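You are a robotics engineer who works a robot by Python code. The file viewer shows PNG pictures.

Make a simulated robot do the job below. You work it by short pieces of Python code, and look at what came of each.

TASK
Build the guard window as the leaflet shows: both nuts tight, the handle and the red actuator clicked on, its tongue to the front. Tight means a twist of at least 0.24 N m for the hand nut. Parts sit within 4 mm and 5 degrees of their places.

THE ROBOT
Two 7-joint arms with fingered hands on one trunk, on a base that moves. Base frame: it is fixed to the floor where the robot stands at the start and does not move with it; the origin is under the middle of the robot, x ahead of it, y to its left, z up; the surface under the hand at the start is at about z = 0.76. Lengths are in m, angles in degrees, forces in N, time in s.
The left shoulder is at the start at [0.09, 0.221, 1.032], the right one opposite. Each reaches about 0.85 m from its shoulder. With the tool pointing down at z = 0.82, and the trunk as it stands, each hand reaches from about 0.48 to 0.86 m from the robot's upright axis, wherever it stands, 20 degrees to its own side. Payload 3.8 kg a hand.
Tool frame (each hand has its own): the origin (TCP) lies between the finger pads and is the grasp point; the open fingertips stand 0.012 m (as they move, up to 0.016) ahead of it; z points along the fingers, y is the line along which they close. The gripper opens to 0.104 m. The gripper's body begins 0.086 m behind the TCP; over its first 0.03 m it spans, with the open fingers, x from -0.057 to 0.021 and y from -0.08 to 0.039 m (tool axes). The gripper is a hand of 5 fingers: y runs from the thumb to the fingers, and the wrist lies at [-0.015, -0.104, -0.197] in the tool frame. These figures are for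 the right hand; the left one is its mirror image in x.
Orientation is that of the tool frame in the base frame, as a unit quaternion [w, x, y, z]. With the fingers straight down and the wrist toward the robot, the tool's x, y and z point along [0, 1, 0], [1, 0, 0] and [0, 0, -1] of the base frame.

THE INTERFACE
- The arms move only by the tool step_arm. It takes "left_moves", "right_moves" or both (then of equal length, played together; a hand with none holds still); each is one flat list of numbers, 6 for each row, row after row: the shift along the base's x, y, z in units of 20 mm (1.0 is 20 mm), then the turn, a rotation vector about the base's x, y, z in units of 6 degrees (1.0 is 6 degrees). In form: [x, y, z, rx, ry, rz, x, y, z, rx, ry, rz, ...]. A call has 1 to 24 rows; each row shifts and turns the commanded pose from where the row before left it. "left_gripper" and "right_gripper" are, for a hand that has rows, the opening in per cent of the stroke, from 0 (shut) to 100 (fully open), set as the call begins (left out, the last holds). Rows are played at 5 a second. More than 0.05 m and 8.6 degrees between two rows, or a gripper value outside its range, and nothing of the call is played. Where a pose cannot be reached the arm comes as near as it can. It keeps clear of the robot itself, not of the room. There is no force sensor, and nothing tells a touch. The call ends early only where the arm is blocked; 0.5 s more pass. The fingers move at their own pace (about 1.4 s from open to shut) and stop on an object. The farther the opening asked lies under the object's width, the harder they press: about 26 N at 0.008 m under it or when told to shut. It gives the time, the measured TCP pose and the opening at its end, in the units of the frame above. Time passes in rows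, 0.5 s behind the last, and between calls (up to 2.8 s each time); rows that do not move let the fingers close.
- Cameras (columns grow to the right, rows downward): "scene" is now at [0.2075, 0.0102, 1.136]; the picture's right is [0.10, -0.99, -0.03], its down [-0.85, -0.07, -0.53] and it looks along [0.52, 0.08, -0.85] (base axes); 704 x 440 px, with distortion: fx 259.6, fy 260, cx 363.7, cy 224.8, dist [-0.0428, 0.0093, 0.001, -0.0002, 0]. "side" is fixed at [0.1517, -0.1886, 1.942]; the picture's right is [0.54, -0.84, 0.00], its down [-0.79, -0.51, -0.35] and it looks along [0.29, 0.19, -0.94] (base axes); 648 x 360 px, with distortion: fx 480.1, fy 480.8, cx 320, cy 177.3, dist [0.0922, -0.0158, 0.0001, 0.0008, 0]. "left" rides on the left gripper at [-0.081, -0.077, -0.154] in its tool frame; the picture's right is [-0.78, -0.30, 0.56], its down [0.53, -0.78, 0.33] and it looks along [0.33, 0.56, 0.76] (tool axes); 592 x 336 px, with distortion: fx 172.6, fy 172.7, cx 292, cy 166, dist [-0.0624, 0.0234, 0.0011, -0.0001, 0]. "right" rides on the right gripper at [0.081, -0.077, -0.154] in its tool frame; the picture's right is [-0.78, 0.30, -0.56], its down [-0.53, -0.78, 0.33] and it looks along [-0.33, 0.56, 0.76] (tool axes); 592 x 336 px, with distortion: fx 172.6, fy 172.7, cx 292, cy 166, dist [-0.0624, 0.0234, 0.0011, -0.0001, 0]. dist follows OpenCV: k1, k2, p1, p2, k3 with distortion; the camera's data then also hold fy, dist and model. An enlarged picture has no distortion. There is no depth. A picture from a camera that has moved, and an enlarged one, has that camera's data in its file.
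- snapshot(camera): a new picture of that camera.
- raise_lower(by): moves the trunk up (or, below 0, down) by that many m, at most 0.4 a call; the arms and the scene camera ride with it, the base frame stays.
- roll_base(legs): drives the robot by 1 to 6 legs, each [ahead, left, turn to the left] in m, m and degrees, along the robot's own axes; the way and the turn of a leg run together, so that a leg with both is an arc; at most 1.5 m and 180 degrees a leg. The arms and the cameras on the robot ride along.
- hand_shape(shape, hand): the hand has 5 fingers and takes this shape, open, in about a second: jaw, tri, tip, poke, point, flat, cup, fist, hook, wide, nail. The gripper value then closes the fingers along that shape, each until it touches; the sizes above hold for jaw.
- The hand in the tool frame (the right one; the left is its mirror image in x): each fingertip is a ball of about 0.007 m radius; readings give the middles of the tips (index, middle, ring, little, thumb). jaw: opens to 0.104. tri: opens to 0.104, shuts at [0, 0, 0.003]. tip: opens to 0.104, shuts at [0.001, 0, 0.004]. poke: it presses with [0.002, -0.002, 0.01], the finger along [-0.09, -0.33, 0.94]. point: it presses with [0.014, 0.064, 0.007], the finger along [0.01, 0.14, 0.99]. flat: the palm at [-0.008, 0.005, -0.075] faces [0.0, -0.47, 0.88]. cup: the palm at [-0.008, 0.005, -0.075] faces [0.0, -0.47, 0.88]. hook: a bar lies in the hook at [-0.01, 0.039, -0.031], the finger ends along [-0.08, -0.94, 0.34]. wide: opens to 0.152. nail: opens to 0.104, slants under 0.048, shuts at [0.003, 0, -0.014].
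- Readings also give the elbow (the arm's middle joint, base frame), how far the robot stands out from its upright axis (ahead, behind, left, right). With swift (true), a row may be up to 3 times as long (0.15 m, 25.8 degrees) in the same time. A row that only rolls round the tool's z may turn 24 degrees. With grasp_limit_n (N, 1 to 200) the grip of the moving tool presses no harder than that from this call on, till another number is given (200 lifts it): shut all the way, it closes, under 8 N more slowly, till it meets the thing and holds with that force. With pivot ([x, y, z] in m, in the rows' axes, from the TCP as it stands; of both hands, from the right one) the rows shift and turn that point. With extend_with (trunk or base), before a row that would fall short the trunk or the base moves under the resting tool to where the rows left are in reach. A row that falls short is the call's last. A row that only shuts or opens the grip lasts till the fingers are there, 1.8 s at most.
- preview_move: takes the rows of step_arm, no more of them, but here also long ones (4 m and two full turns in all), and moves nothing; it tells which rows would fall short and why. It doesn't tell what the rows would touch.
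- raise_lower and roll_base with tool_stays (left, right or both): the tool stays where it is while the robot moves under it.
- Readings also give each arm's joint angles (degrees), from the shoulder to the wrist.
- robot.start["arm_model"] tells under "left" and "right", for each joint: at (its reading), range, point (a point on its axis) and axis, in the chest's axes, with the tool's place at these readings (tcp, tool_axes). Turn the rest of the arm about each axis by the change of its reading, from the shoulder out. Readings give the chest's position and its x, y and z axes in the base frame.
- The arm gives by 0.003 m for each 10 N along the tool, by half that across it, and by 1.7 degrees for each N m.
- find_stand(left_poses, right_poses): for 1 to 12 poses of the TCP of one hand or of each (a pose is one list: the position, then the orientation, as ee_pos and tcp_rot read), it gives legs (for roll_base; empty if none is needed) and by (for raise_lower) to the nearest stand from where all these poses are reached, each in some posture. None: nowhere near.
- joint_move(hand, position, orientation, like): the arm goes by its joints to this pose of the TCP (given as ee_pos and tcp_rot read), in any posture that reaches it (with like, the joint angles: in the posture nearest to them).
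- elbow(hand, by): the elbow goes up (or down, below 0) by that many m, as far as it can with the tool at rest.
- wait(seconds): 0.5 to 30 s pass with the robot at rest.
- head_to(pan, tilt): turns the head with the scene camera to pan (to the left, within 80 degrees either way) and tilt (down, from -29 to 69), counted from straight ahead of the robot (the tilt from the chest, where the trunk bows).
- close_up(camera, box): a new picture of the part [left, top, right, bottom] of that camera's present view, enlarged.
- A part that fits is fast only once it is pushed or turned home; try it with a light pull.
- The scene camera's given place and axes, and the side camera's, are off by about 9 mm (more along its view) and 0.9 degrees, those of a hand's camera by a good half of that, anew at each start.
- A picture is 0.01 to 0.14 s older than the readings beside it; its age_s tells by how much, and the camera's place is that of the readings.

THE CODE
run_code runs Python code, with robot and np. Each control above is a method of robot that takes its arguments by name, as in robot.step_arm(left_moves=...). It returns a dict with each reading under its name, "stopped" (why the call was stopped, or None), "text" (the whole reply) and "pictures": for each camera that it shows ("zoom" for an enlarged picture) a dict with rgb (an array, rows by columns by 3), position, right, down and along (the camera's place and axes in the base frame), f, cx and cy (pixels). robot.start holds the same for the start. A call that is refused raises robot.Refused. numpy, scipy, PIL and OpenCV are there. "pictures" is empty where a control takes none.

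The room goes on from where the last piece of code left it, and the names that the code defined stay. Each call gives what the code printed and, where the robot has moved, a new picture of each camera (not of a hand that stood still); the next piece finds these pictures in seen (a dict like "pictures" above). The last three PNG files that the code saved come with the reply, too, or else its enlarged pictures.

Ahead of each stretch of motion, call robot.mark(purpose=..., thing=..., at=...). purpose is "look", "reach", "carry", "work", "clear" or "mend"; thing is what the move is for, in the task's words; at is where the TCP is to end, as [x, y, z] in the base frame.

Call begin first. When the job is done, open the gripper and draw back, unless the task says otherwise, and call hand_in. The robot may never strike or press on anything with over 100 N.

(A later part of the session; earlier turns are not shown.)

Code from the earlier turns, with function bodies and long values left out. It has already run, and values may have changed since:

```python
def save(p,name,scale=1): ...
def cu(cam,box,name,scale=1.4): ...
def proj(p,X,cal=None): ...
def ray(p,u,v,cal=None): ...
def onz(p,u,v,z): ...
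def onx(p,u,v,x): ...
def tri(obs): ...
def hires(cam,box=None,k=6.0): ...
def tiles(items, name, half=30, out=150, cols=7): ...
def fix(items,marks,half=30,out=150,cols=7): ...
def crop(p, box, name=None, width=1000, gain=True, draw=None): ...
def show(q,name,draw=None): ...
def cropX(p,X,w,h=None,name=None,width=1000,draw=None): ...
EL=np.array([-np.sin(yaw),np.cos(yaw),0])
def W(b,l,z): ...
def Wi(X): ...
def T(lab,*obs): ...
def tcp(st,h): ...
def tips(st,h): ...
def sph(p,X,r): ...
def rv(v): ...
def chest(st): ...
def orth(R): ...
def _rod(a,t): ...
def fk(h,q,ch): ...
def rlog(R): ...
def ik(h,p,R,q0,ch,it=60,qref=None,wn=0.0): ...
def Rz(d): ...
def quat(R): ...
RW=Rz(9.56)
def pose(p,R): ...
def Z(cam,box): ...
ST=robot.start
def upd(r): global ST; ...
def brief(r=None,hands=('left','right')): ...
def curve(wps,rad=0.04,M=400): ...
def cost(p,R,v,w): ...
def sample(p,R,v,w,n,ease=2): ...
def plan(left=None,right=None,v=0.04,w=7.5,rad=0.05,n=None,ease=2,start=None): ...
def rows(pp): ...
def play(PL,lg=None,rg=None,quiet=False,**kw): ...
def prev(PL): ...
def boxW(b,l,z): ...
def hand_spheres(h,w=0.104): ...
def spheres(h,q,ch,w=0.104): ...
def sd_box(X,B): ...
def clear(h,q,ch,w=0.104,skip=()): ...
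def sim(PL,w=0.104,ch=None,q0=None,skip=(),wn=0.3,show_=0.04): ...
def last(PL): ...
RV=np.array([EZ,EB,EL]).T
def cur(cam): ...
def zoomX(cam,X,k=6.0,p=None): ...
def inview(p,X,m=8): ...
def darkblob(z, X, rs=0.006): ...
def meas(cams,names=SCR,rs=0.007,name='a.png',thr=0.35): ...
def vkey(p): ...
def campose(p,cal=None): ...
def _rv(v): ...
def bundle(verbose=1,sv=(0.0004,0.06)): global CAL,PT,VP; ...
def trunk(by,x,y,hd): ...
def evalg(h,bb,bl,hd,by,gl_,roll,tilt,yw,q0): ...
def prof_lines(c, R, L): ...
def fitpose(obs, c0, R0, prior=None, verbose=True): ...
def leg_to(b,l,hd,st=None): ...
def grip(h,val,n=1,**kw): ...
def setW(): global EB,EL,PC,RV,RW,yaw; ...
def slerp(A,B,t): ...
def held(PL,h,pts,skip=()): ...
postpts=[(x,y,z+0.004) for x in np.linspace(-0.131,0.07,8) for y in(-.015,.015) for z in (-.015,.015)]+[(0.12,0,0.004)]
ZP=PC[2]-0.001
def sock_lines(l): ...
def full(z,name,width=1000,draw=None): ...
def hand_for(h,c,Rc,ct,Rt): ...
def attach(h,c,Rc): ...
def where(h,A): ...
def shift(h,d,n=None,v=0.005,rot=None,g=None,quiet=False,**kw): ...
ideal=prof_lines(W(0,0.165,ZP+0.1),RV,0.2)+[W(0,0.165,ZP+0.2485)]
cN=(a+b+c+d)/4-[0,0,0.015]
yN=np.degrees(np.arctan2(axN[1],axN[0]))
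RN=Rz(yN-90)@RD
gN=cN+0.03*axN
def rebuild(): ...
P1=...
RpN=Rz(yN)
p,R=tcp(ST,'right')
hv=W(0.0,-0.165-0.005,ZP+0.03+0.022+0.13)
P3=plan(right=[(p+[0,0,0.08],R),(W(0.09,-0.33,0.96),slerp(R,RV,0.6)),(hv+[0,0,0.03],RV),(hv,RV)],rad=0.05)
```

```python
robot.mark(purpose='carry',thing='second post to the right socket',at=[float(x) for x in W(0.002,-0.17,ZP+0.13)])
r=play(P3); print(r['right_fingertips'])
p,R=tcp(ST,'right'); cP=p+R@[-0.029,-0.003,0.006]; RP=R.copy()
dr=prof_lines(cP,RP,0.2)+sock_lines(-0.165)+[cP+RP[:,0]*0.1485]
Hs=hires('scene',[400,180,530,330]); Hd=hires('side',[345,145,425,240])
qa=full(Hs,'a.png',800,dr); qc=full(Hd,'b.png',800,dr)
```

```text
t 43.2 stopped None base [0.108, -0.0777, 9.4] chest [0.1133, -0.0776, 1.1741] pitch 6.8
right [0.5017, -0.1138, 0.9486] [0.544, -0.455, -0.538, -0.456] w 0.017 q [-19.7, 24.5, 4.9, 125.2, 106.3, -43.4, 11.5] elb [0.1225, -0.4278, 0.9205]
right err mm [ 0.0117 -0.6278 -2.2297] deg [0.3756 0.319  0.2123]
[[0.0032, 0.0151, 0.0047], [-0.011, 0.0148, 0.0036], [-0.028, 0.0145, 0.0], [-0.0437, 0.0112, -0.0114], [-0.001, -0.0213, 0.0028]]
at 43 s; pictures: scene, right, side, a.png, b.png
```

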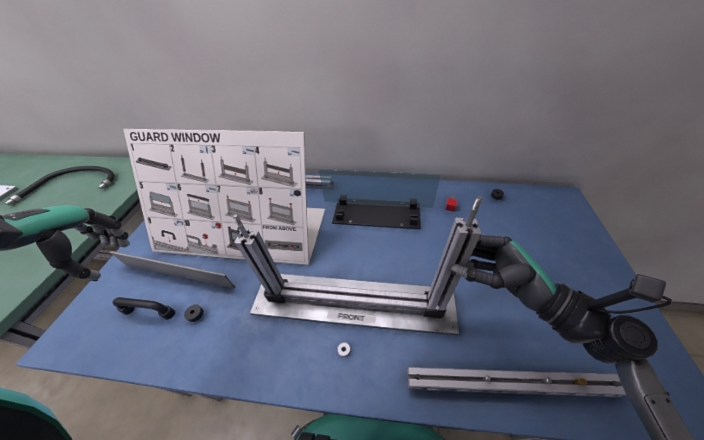

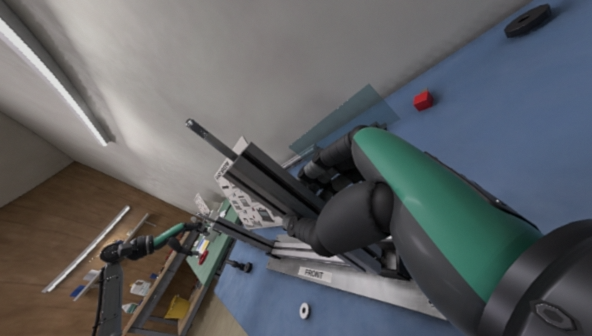

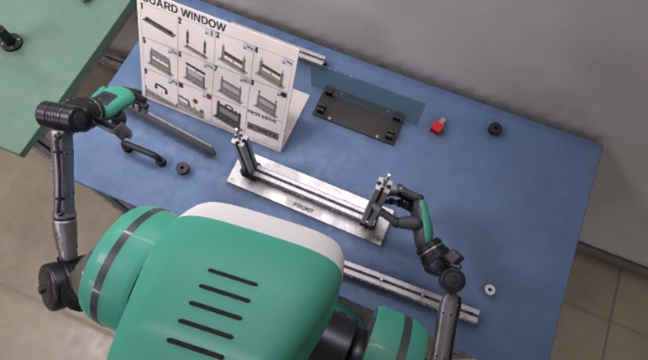

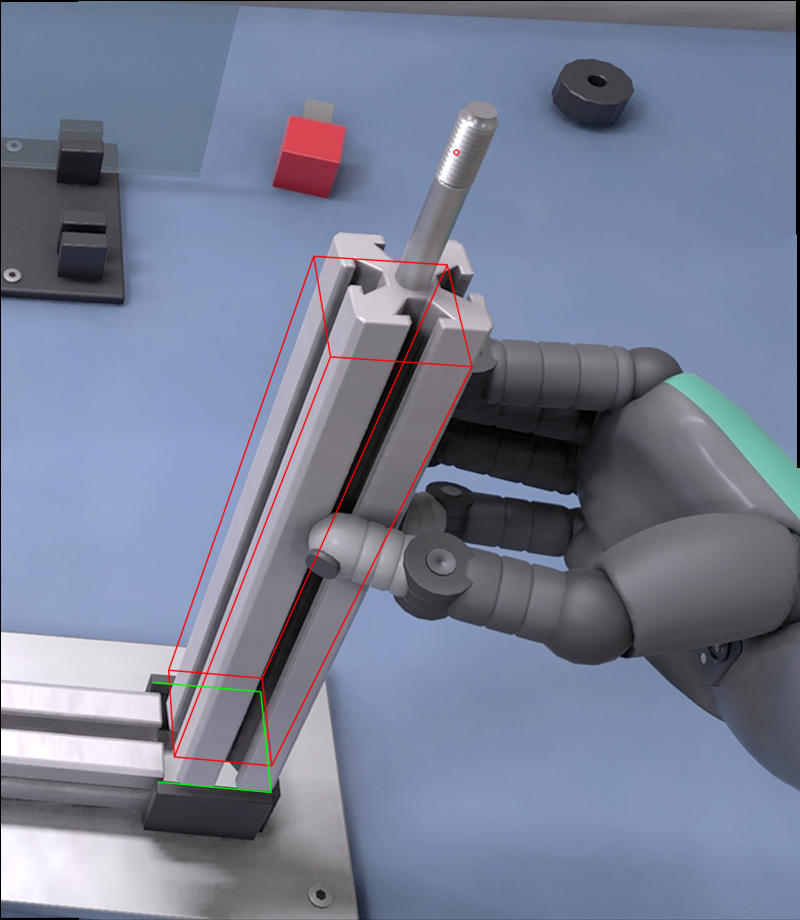

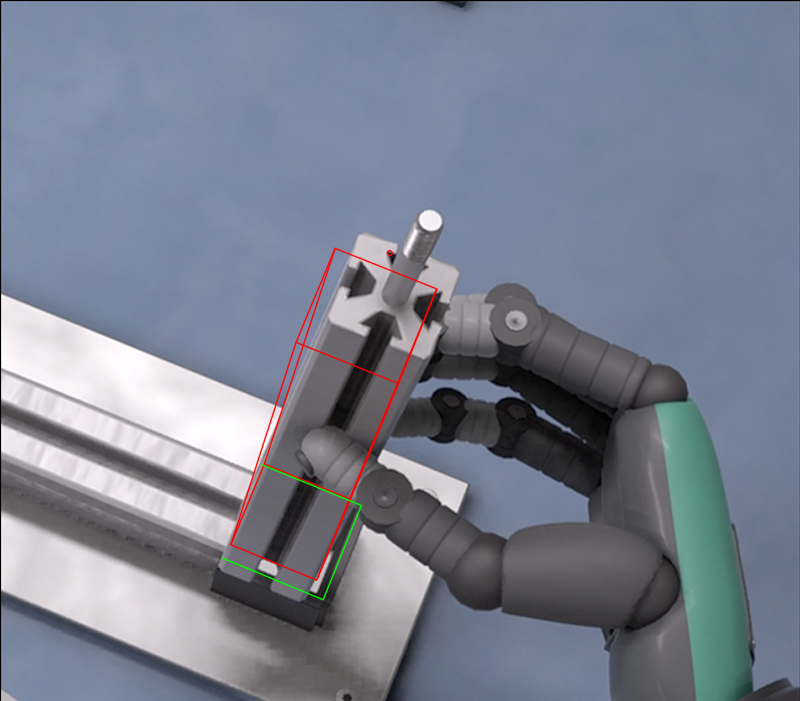

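```python
m6=meas(['right','scene'],name='a.png',rs=0.006)
Hr=hires('right',[170,100,430,310]); qb=full(Hr,'b.png',1100)
qa2=crop(qa,[100,620,350,860],'c.png',750)
```

```text
0 right pFL 0.64 [6.1 1.2] | 1 right pBL 0.53 [ 2.  -2.2] | 2 right pFR 0.87 [14.8 -0.6] | 3 scene pFL 1.34 [-0.1  0.4] | 4 scene pFR 1.21 [0.  0.2] | 5 scene rFL 1.0 [-0.1 -0.1] | 6 scene rFR 1.03 [ 0.2 -0.2] |
at 43 s; pictures: a.png, b.png, c.png
```

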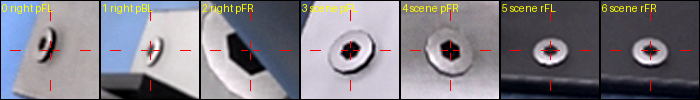

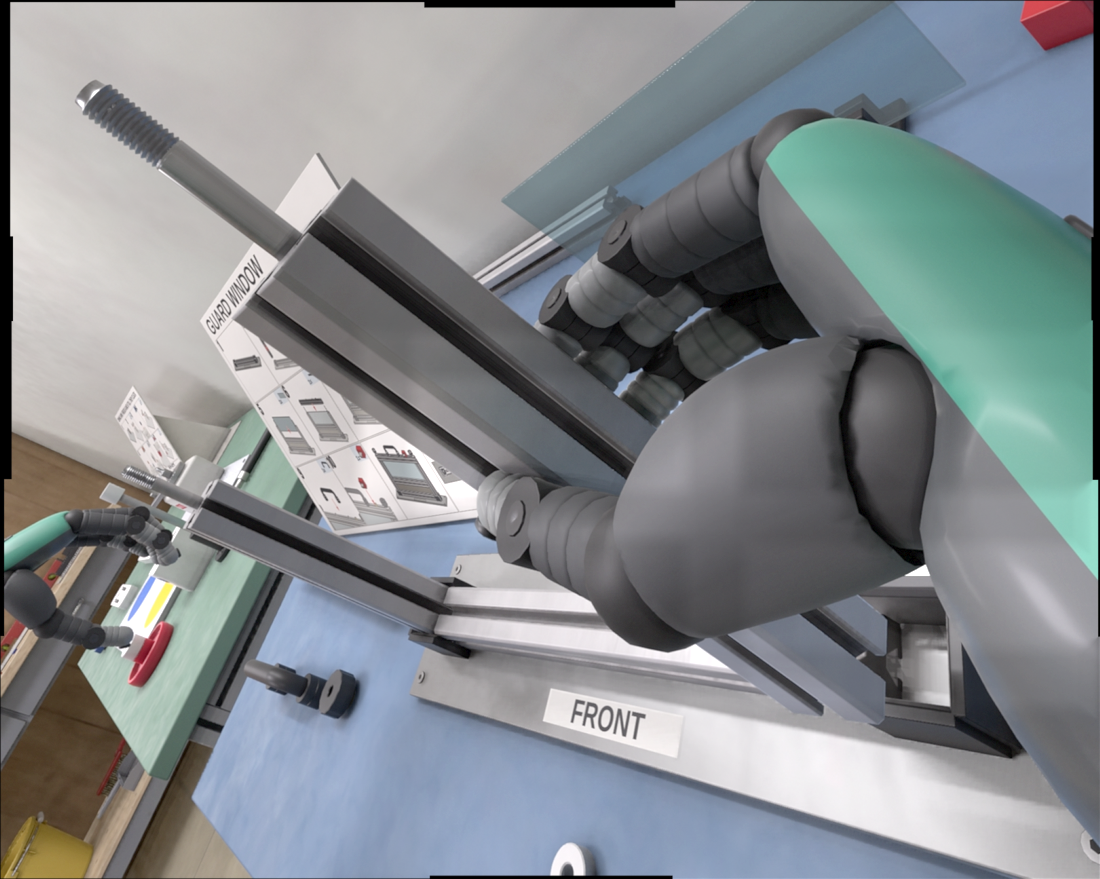

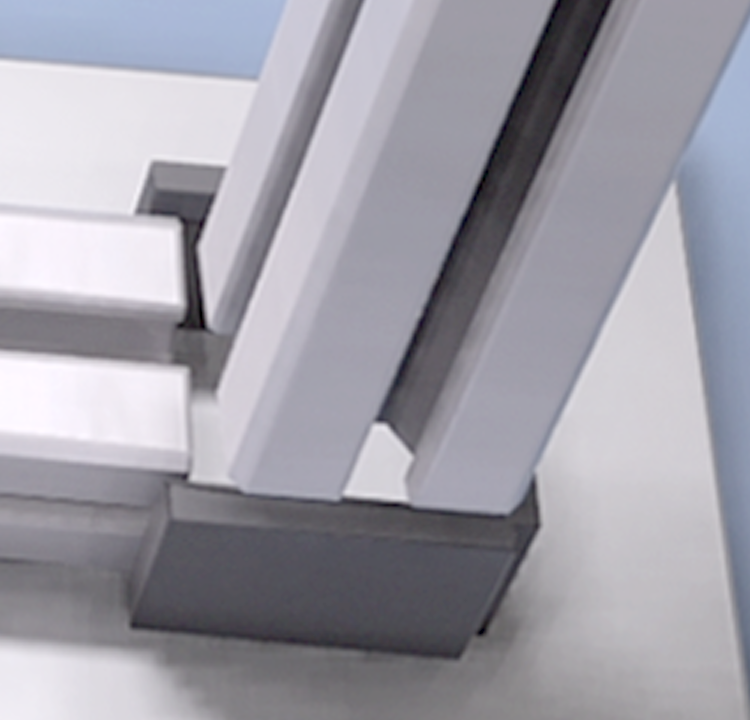

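```python
k=0.0144
ob=[((0.1485,0,0),qa,482,110),((0.1,k,k),qa,336,234),((0.1,-k,k),qa,356,319),((0.1,-k,-k),qa,491,327),((0.1,k,-k),qa,461,242),
((-0.1,k,k),qa2,198,244),((-0.1,-k,k),qa2,236,488),((-0.1,-k,-k),qa2,520,509),((-0.1,-0.015,0.004),qa2,340,500),((-0.1,-0.015,-0.004),qa2,414,506),
((0.1485,0,0),qc,430,221),((0.1,k,k),qc,360,234),((0.1,-k,k),qc,329,318),((0.1,-k,-k),qc,428,357),((0.1,k,-k),qc,459,271),((-0.1,-k,k),qc,223,570),((-0.1,-k,-k),qc,303,600),
((0.1485,0,0),qb,84,92),((0.1,k,-k),qb,353,178),((0.1,-k,-k),qb,270,281),((0.1,-k,k),qb,234,317),((-0.1,-k,-k),qb,882,722),((-0.1,-k,k),qb,795,713)]
cP,RP=fitpose(ob,cP,RP)
def pinfo(): print('bottom',Wi(cP-0.1*RP[:,0])*1000,'top',Wi(cP+0.1*RP[:,0])*1000,'rot W',np.degrees(RW.T@rlog(RP@RV.T)))
pinfo(); AP=attach('right',cP,RP); print(AP)
dr=prof_lines(cP,RP,0.2)+sock_lines(-0.165)+[cP+RP[:,0]*0.1485]
show(qb,'a.png',dr);show(qa2,'b.png',dr)
```

```text
d mm [-0.2708 -2.5621  1.084 ] deg [0.8896 5.567  1.8438] res mm [0.6 0.5 0.5 0.5 0.6 1.2 0.4 0.2 0.2 0.6 0.7 1.  0.7 0.5 0.7 0.5 0.8 1.4 1.1 1.2 1.2 1.  2.1]
bottom [ -13.7539 -163.1814  821.2951] top [   5.8795 -170.6171 1020.1901] rot W [2.2343 5.5963 2.0402]
(array([-0.0279, -0.0037,  0.0035]), array([[ 0.9951, -0.0927,  0.0331],
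       [ 0.0937,  0.9951, -0.0301],
       [-0.0302,  0.0331,  0.999 ]]))
at 43 s; pictures: a.png, b.png
```

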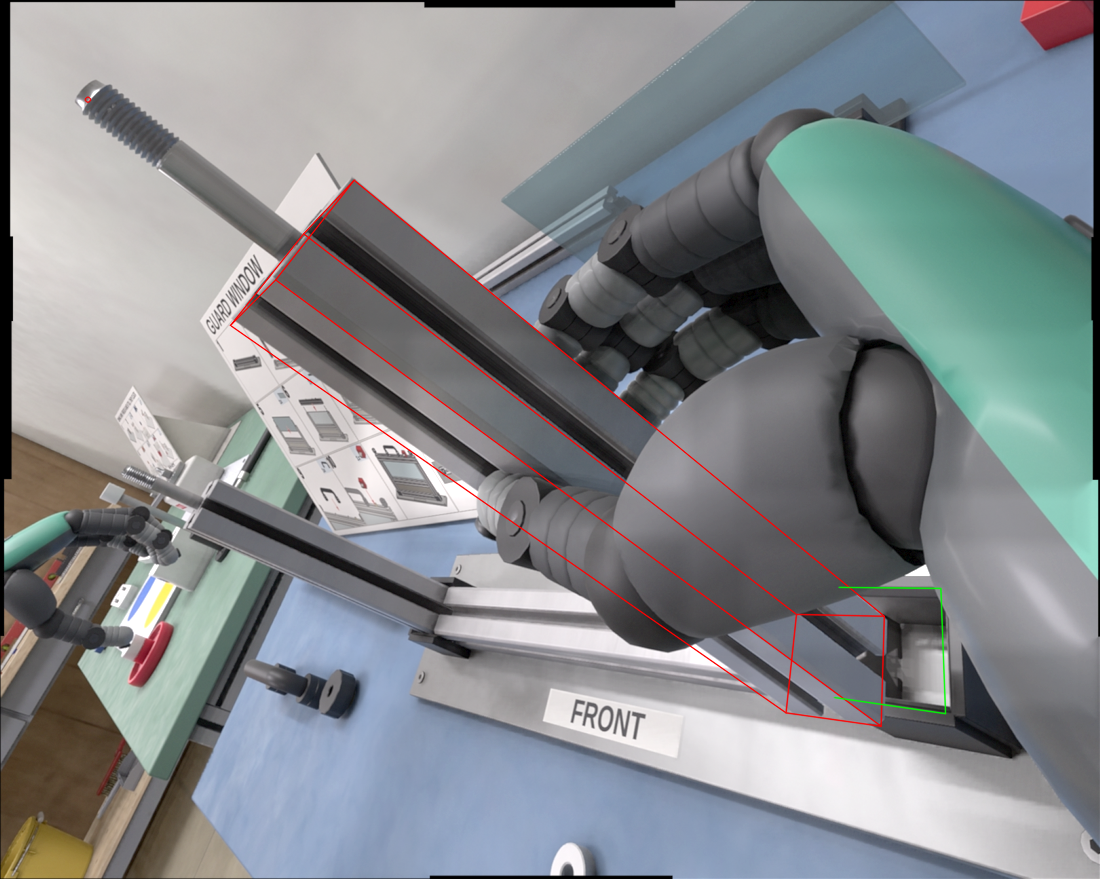

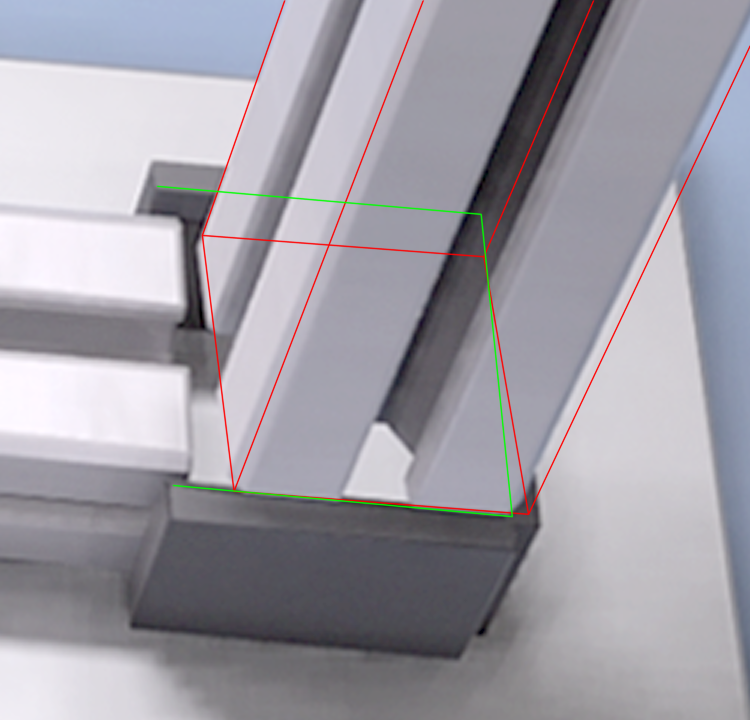

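```python
tg=hand_for('right',cP,RP,W(0,-0.1658,ZP+0.037+0.1),RV)
r=play(plan(right=[tg],v=0.012,w=2.5))
cP,RP=where('right',AP); pinfo()
dr=prof_lines(cP,RP,0.2)+sock_lines(-0.165)+[cP+RP[:,0]*0.1485]
Hs=hires('scene',[400,180,510,330]); qa=full(Hs,'a.png',800,dr)
qb=full(zoomX('right',W(0,-0.165,0.81),5),'b.png',1000,dr)
qa2=cropX(Hs,W(0,-0.165,0.805),0.07,0.07,'c.png',700,dr)
```

```text
t 44.4 stopped None base [0.108, -0.0776, 9.4] chest [0.1132, -0.0775, 1.1741] pitch 6.8
right [0.5029, -0.1122, 0.9379] [-0.504, 0.446, 0.562, 0.482] w 0.017 q [-20.3, 20.3, 4.6, 123.4, 107.0, -43.9, 1.2] elb [0.1102, -0.4085, 0.9141]
right err mm [ 0.4854 -0.6584  3.8511] deg [0.0895 0.1037 0.1395]
bottom [   0.1666 -166.2966  809.6876] top [   0.4718 -166.6645 1009.6871] rot W [0.1055 0.0873 0.1395]
at 44 s; pictures: scene, right, side, a.png, b.png, c.png
```

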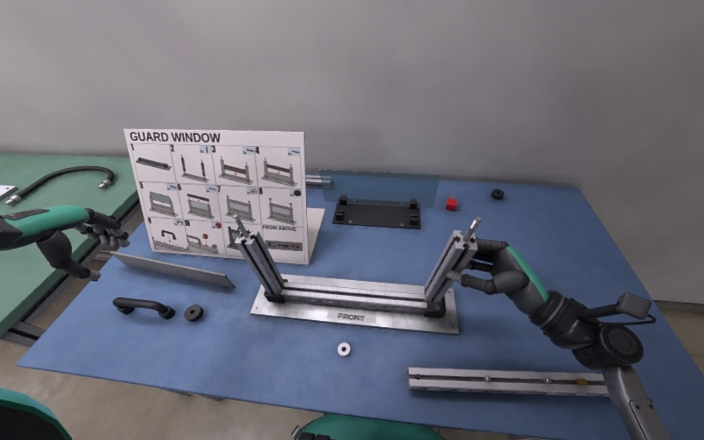

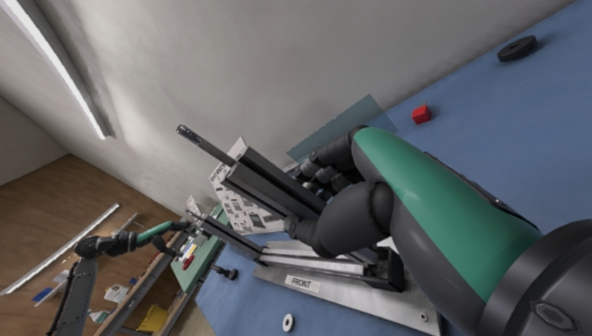

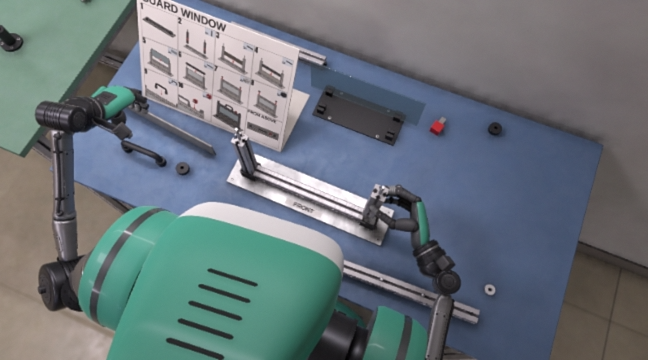

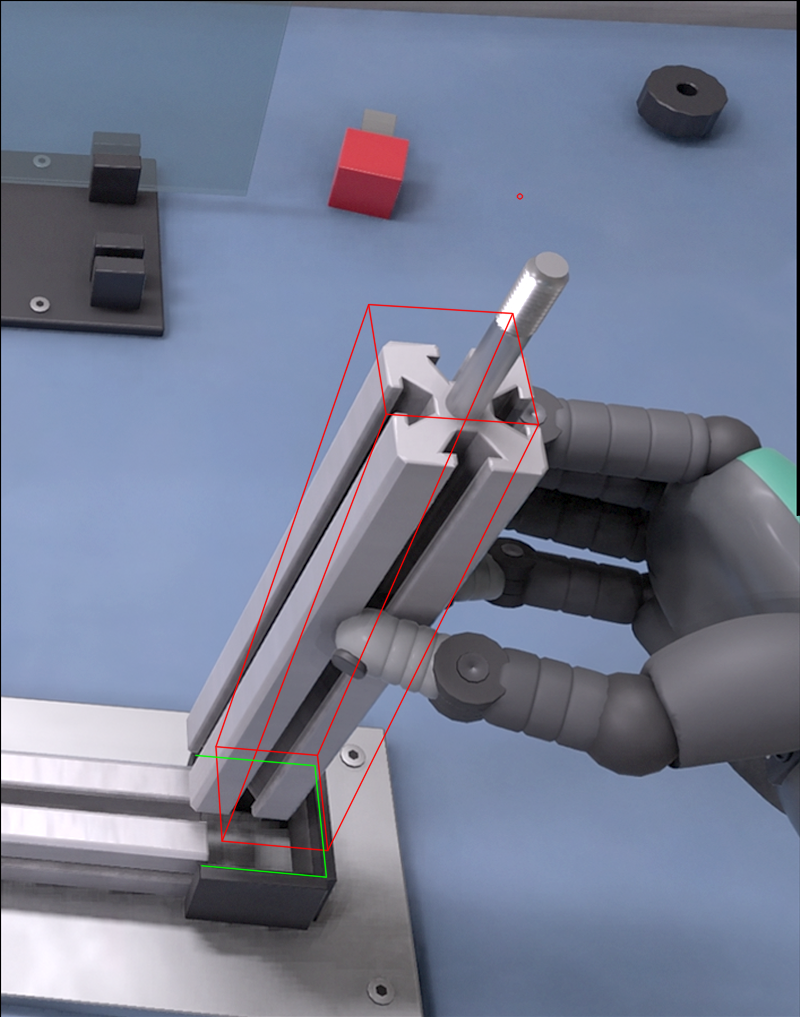

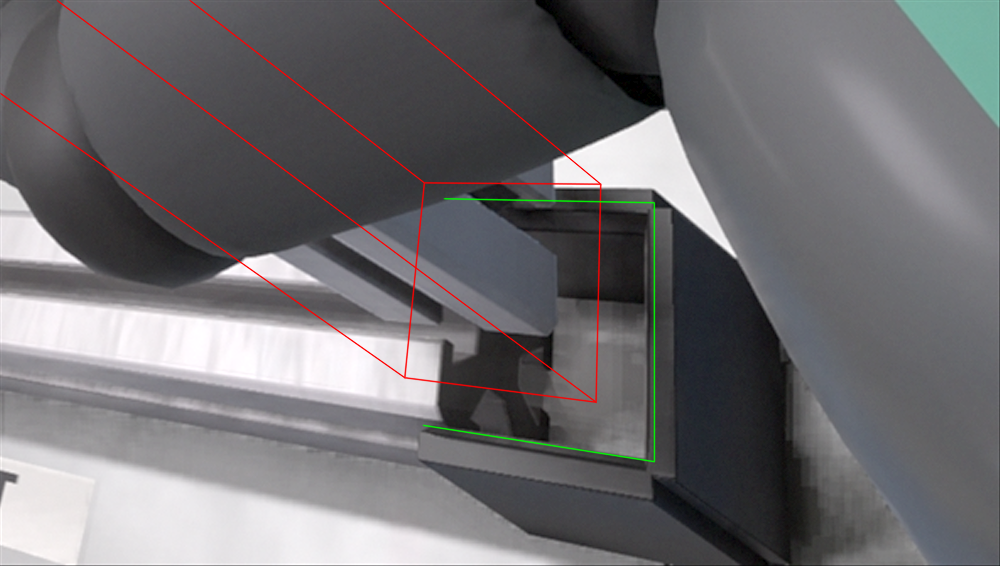

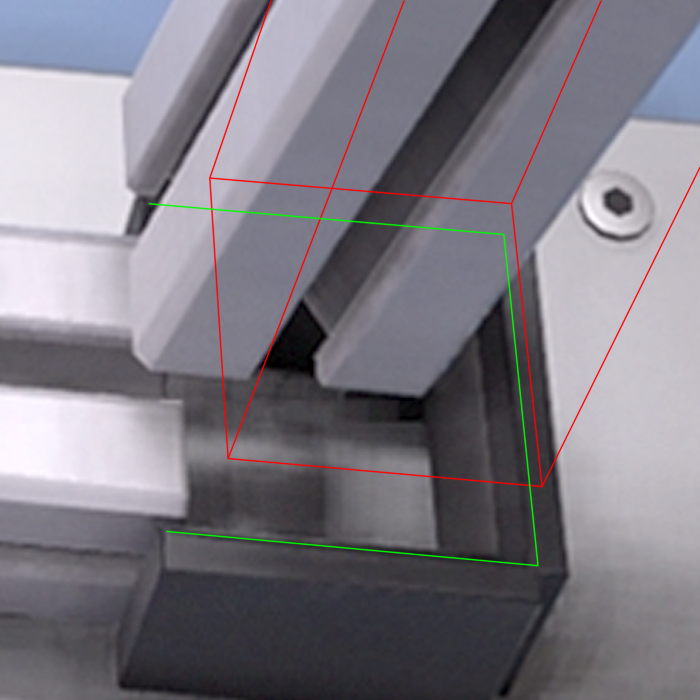

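```python
print(ST['right_fingertips'])
Hr=hires('right',[160,110,300,230]); qd=full(Hr,'a.png',800)
Hd=hires('side',[350,165,410,240]); qc=full(Hd,'b.png',800)
```

```text
[[0.0083, 0.0138, 0.0038], [-0.011, 0.0148, 0.0036], [-0.0288, 0.015, 0.0006], [-0.0428, 0.0119, -0.0127], [-0.0033, -0.0231, 0.0029]]
at 44 s; pictures: a.png, b.png
```

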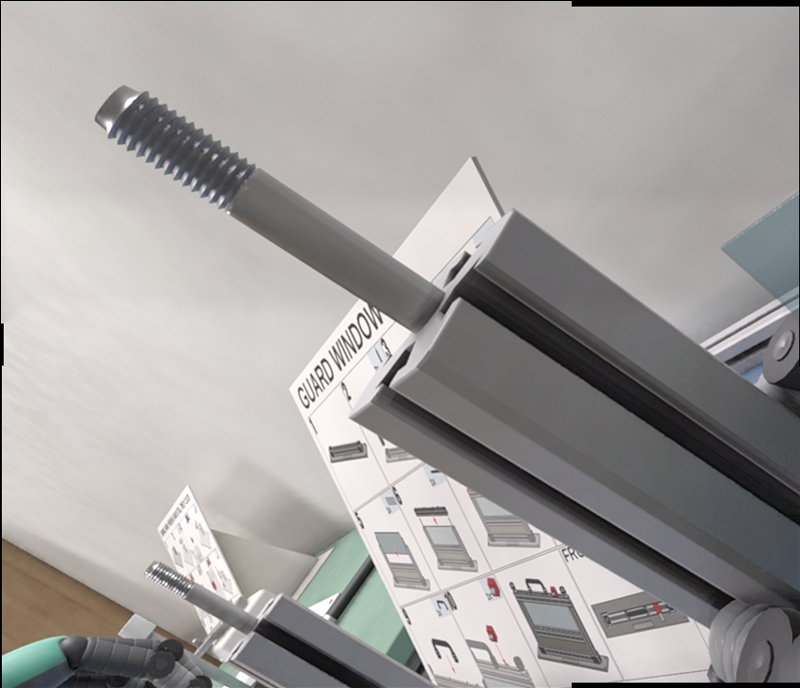

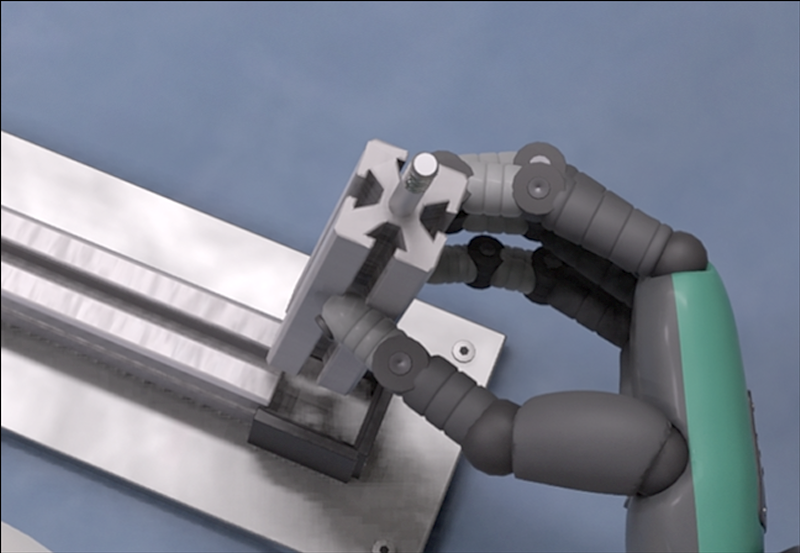

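```python
ob=[((0.1485,0,0),qa,552,265),((0.1,k,k),qa,386,343),((0.1,-k,k),qa,402,460),((0.1,-k,-k),qa,545,472),((0.1,-0.015,0.004),qa,455,463),((0.1,-0.015,-0.004),qa,494,467),
((-0.1,k,k),qa2,124,100),((-0.1,-k,k),qa2,143,363),((-0.1,-k,-k),qa2,432,391),((-0.1,-0.015,0.004),qa2,250,378),((-0.1,-0.015,-0.004),qa2,326,386),
((0.1485,0,0),qc,425,164),((0.1,k,k),qc,371,139),((0.1,-k,k),qc,335,231),((0.1,-k,-k),qc,433,269),((0.1,k,-k),qc,470,176),((-0.1,-k,k),qc,268,363),((-0.1,-k,-k),qc,347,393),
((0.1485,0,0),qd,108,103),((0.1,k,-k),qd,514,209),((0.1,-k,-k),qd,404,377),((0.1,-k,k),qd,351,414),((-0.1,-k,-k),qb,548,333),((-0.1,-k,k),qb,388,319)]
cP,RP=fitpose(ob,cP,RP); pinfo(); AP=attach('right',cP,RP); print(AP)
tg=hand_for('right',cP,RP,W(0,-0.1658,ZP+0.037+0.1),RV)
r=play(plan(right=[tg],v=0.008,w=1.8)); print(ST['right_fingertips'])
cP,RP=where('right',AP); pinfo()
dr=prof_lines(cP,RP,0.2)+sock_lines(-0.165)+[cP+RP[:,0]*0.1485]
Hs=hires('scene',[400,180,510,330]); qa=full(Hs,'a.png',700,dr)
qb=full(zoomX('right',W(0,-0.165,0.81),5),'b.png',900,dr)
qa2=cropX(Hs,W(0,-0.165,0.805),0.07,0.07,'c.png',600,dr)
```

```text
d mm [-0.1784  3.2182 -2.6435] deg [ 3.7293 -4.8611  0.6485] res mm [0.4 0.5 0.5 0.2 1.  0.8 0.9 0.4 0.3 0.5 0.3 0.1 0.2 0.4 0.9 0.9 0.6 1.3 0.7 0.8 3.1 0.6 1.4 1.4]
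bottom [   9.9292 -158.048   807.61  ] top [  -8.5698 -168.5074 1006.4778] rot W [ 2.9651 -5.3304  0.795 ]
(array([-0.0305, -0.0037,  0.0068]), array([[ 0.9965,  0.0023,  0.0833],
       [ 0.001 ,  0.9992, -0.0393],
       [-0.0833,  0.0392,  0.9958]]))
t 45.9 stopped None base [0.108, -0.0776, 9.4] chest [0.1132, -0.0776, 1.1741] pitch 6.8
right [0.5048, -0.111, 0.9348] [-0.508, 0.486, 0.552, 0.448] w 0.0176 q [-21.0, 25.9, 3.9, 126.7, 99.9, -39.7, 13.2] elb [0.1151, -0.4314, 0.9228]
right err mm [-0.354   1.7833 -1.9605] deg [ 0.0644  0.017  -0.111 ]
[[0.0066, 0.0141, 0.0038], [-0.0122, 0.0139, 0.004], [-0.0273, 0.0145, 0.001], [-0.0424, 0.0098, -0.0126], [-0.0006, -0.0227, 0.003]]
bottom [  -0.0568 -163.8244  803.8747] top [  -0.0361 -164.0558 1003.8746] rot W [ 0.0663  0.006  -0.111 ]
at 46 s; pictures: scene, right, side, a.png, b.png, c.png
```

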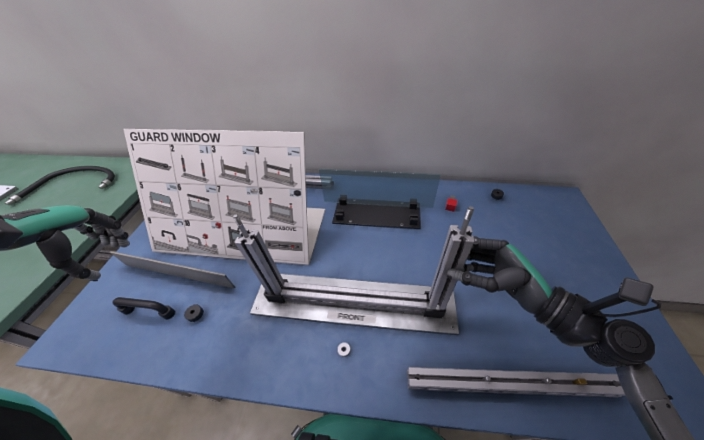

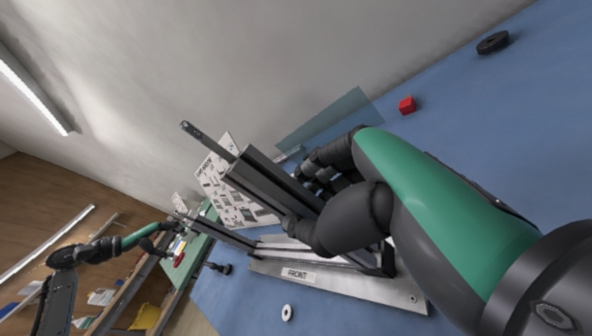

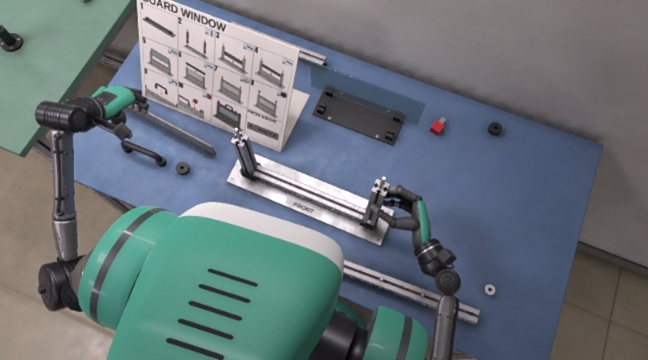

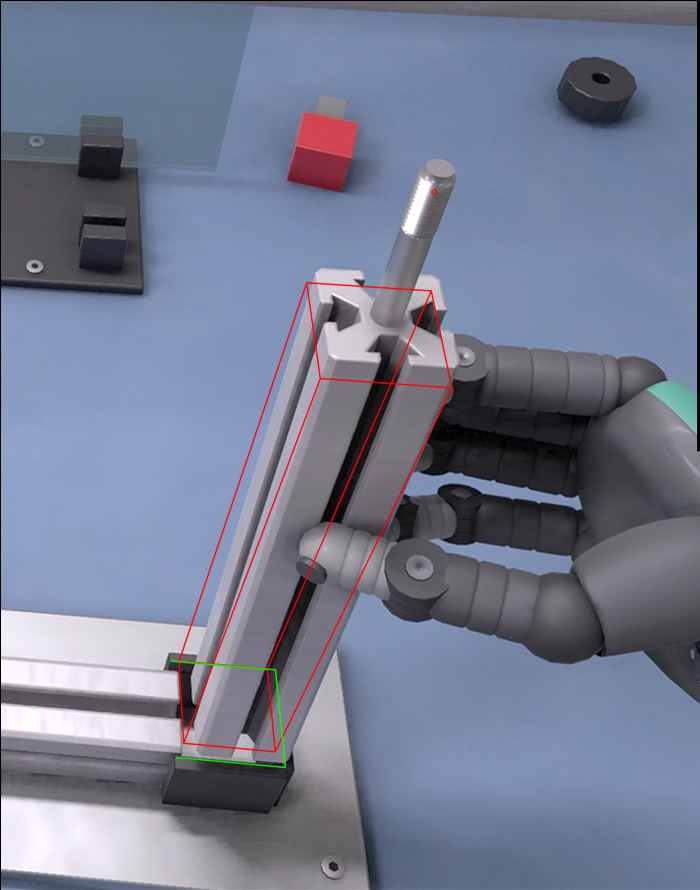

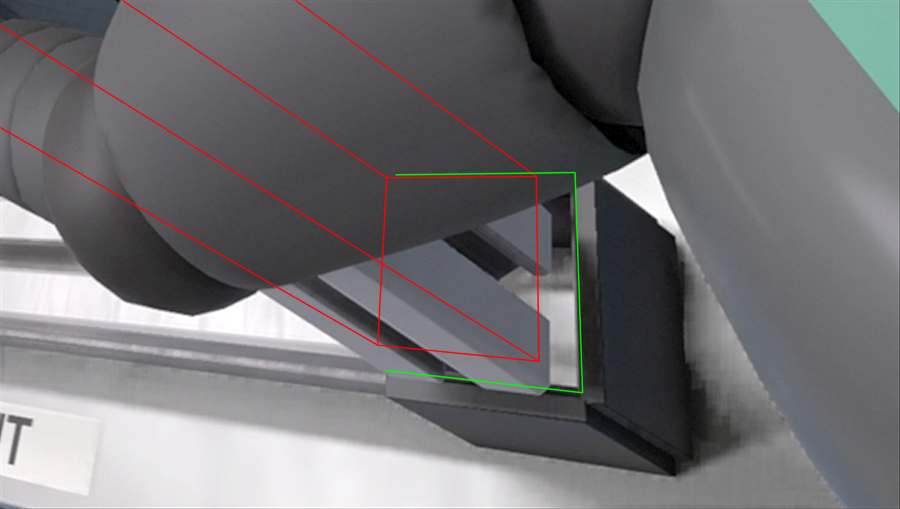

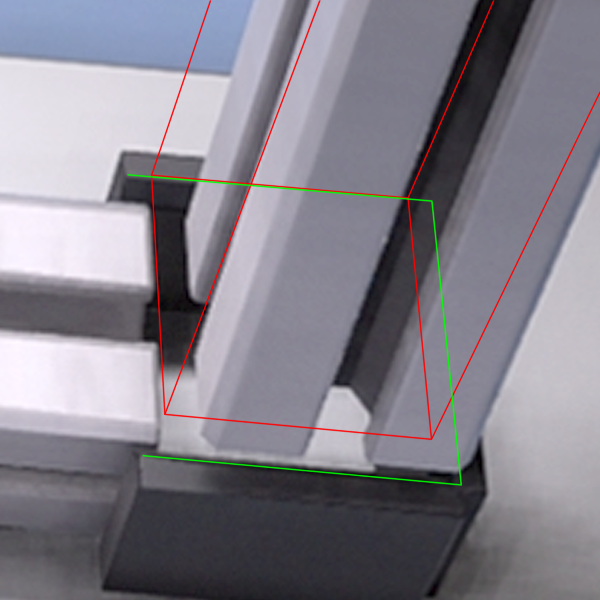

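```python
ob=[((0.1485,0,0),qa,440,169),((0.1,k,k),qa,317,268),((0.1,-k,k),qa,326,361),((0.1,-k,-k),qa,455,369),((0.1,-0.015,0.004),qa,379,363),((0.1,-0.015,-0.004),qa,412,365),((0.1,k,-k),qa,437,277),
((-0.1,k,k),qa2,187,218),((-0.1,-k,k),qa2,207,443),((-0.1,-k,-k),qa2,468,466),((-0.1,-0.015,0.004),qa2,303,456),((-0.1,-0.015,-0.004),qa2,375,464),
((-0.1,-k,-k),qb,543,392),((-0.1,-k,k),qb,392,373),((-0.1,-0.004,-0.015),qb,549,322),((-0.1,0.004,-0.015),qb,550,272)]
cP,RP=fitpose(ob,cP,RP,prior=[1,1,0.001,1,1,1]); pinfo(); AP=attach('right',cP,RP); print(AP)
```

```text
d mm [-0.4922 -2.7845  2.0938] deg [-0.9151  2.3804 -0.372 ] res mm [0.3 0.8 1.1 0.6 0.7 0.3 0.4 0.6 0.3 0.6 0.5 0.4 0.7 0.9 0.4 0.4]
bottom [  -5.3695 -167.3557  806.067 ] top [   3.3777 -165.8515 1005.87  ] rot W [-0.4417  2.5049 -0.4844]
(array([-0.0286, -0.0045,  0.004 ]), array([[ 0.9964, -0.0417,  0.0743],
       [ 0.0442,  0.9985, -0.0329],
       [-0.0728,  0.0361,  0.9967]]))
at 46 s; pictures: none, as the robot has not moved
```

```python
bot=cP-0.1*RP[:,0]; Rt=slerp(RP,RV,0.5)
t1=hand_for('right',bot,RP,W(-0.0008,-0.166,0.804),Rt); t2=hand_for('right',bot,RP,W(-0.0008,-0.166,0.792),Rt)
r=play(plan(right=[t1,t2],v=0.004,w=1,rad=0.002,ease=1)); print(ST['right_fingertips'])
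cP,RP=where('right',AP); pinfo()
dr=prof_lines(cP,RP,0.2)+sock_lines(-0.165)+[cP+RP[:,0]*0.1485]
Hs=hires('scene',[400,190,510,330]); qa=full(Hs,'a.png',700,dr)
qb=full(zoomX('right',W(0,-0.165,0.81),5),'b.png',900,dr)
qa2=cropX(Hs,W(0,-0.165,0.805),0.07,0.07,'c.png',600,dr)
```

```text
t 47.4 stopped None base [0.108, -0.0776, 9.4] chest [0.1128, -0.0775, 1.1742] pitch 6.7
right [0.5071, -0.1119, 0.9259] [-0.502, 0.479, 0.557, 0.457] w 0.0169 q [-20.2, 23.5, 3.5, 123.8, 102.3, -41.0, 7.4] elb [0.1143, -0.4205, 0.9198]
right err mm [ 0.7141 -2.0712  5.0102] deg [-0.0362 -0.3317 -0.3545]
[[0.007, 0.0146, 0.0043], [-0.0122, 0.0139, 0.004], [-0.029, 0.0129, 0.0016], [-0.0424, 0.0098, -0.0126], [0.0003, -0.0229, 0.0027]]
bottom [   0.2898 -168.3312  796.9765] top [   3.5481 -167.2757  996.9472] rot W [-0.3072  0.9319 -0.5983]
at 47 s; pictures: scene, right, side, a.png, b.png, c.png
```

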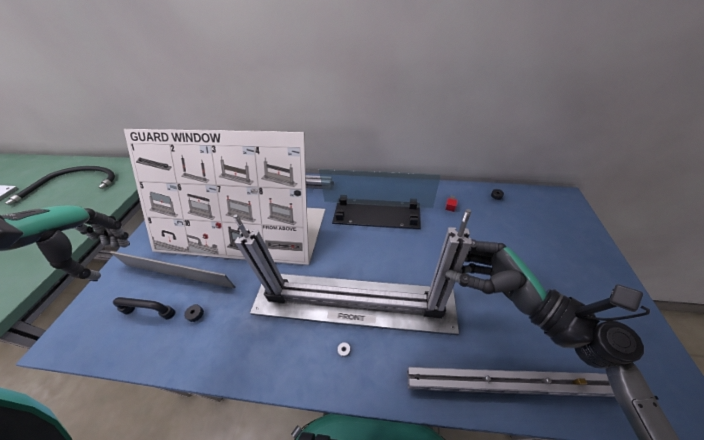

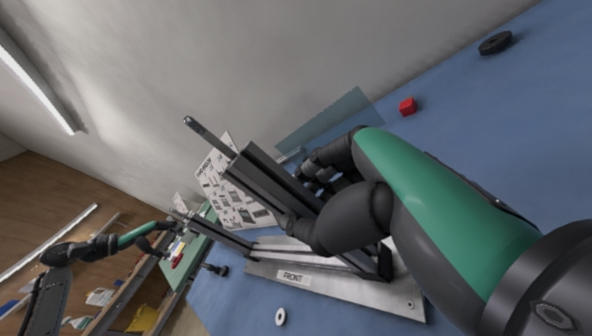

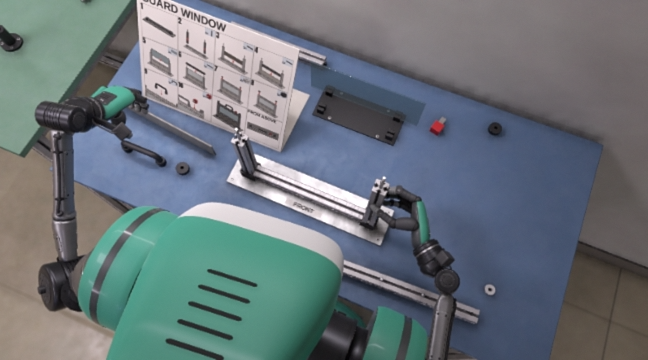

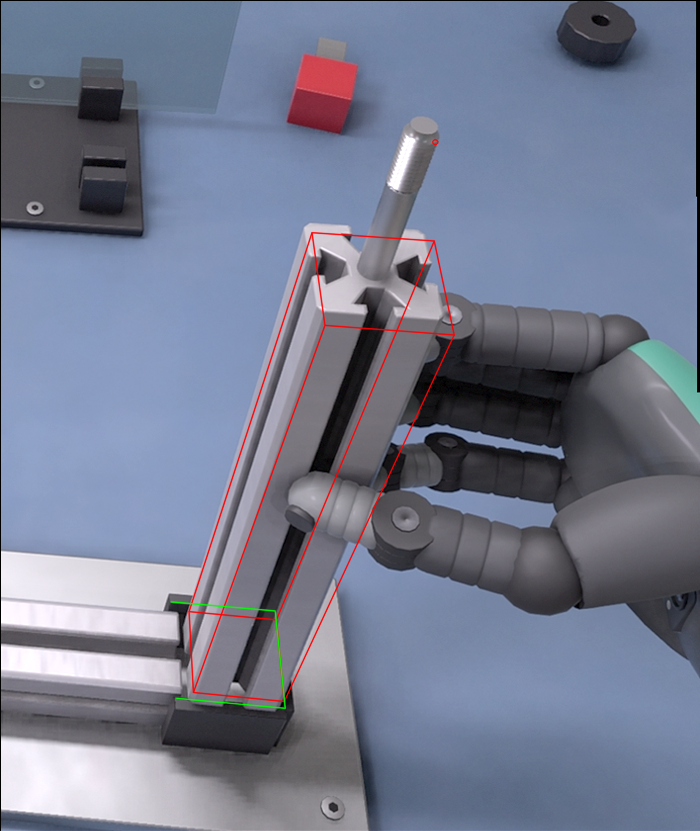

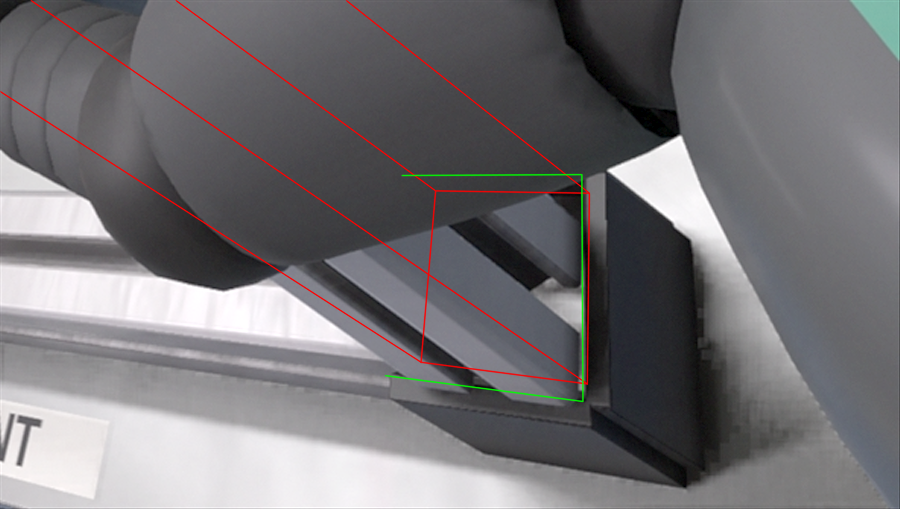

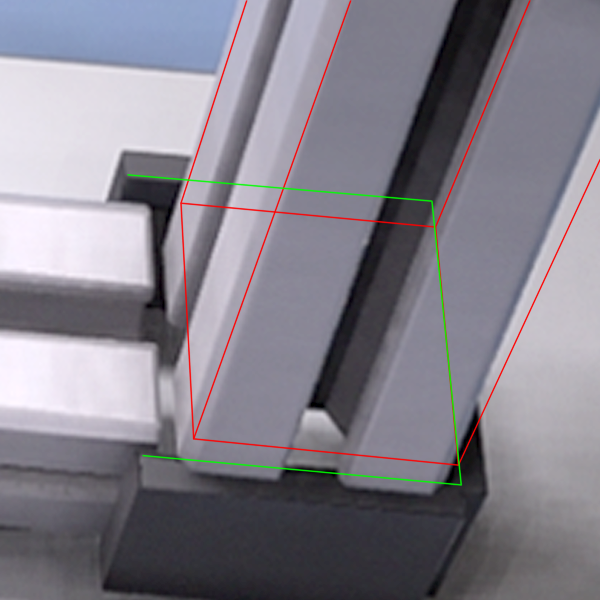

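```python
def rel(h,rowsW,g=None,quiet=False,**kw):
    # rows in W axes: mm and degrees
    A=np.array([list(r)+[0]*(6-len(r)) for r in rowsW],float); B=np.c_[A[:,:3]@RW.T/20,A[:,3:]@RW.T/6]
    a={h+'_moves':[float(x) for x in B.ravel()]}
    if g is not None: a[h+'_gripper']=g
    p0,R0=tcp(ST,h); r=upd(robot.step_arm(**a,**kw)); p1,R1=tcp(r,h)
    if not quiet: brief(r,[h]); print(r[h+'_fingertips'])
    print('moved W mm',(RW.T@(p1-p0)*1000).round(1),'asked',A[:,:3].sum(0).round(1),'turn',np.degrees(RW.T@rlog(R1@R0.T)).round(2),'TCP W',(Wi(p1)*1000).round(1),r['stopped'] or '')
    return r
robot.mark(purpose='mend',thing='second post into the right socket',at=[float(x) for x in tcp(ST,'right')[0]+[0,0,-0.01]])
r=rel('right',[[0,0,6.5],[1.5,0.8,0,0,-1.0,0.4],[0.3,0,0],[0,0,-4],[0,0,-4],[0,0,-4]])
cP,RP=where('right',AP); pinfo()
dr=prof_lines(cP,RP,0.2)+sock_lines(-0.165)+[cP+RP[:,0]*0.1485]
Hs=hires('scene',[400,190,510,330]); qa=full(Hs,'a.png',700,dr)
qb=full(zoomX('right',W(0,-0.165,0.81),5),'b.png',900,dr)
qa2=cropX(Hs,W(0,-0.165,0.805),0.07,0.07,'c.png',600,dr)
```

```text
t 49.0 stopped None base [0.108, -0.0776, 9.4] chest [0.1114, -0.0764, 1.1737] pitch 6.7
right [0.5081, -0.1088, 0.9239] [-0.5, 0.468, 0.563, 0.461] w 0.0174 q [-19.4, 22.8, 3.2, 122.8, 103.3, -41.9, 5.4] elb [0.1149, -0.4179, 0.9168]
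[[0.007, 0.0146, 0.0043], [-0.0123, 0.0144, 0.0034], [-0.0288, 0.0132, 0.0007], [-0.0431, 0.0108, -0.0135], [0.0018, -0.0232, 0.0029]]
moved W mm [ 1.5  2.9 -2. ] asked [ 1.8  0.8 -5.5] turn [ 0.25 -1.33  0.7 ] TCP W [   7.1 -166.8  923.9] 
bottom [   4.7643 -164.9327  794.8958] top [   3.377  -164.7256  994.8908] rot W [-0.0597 -0.3974  0.0971]
at 49 s; pictures: scene, side, a.png, b.png, c.png
```

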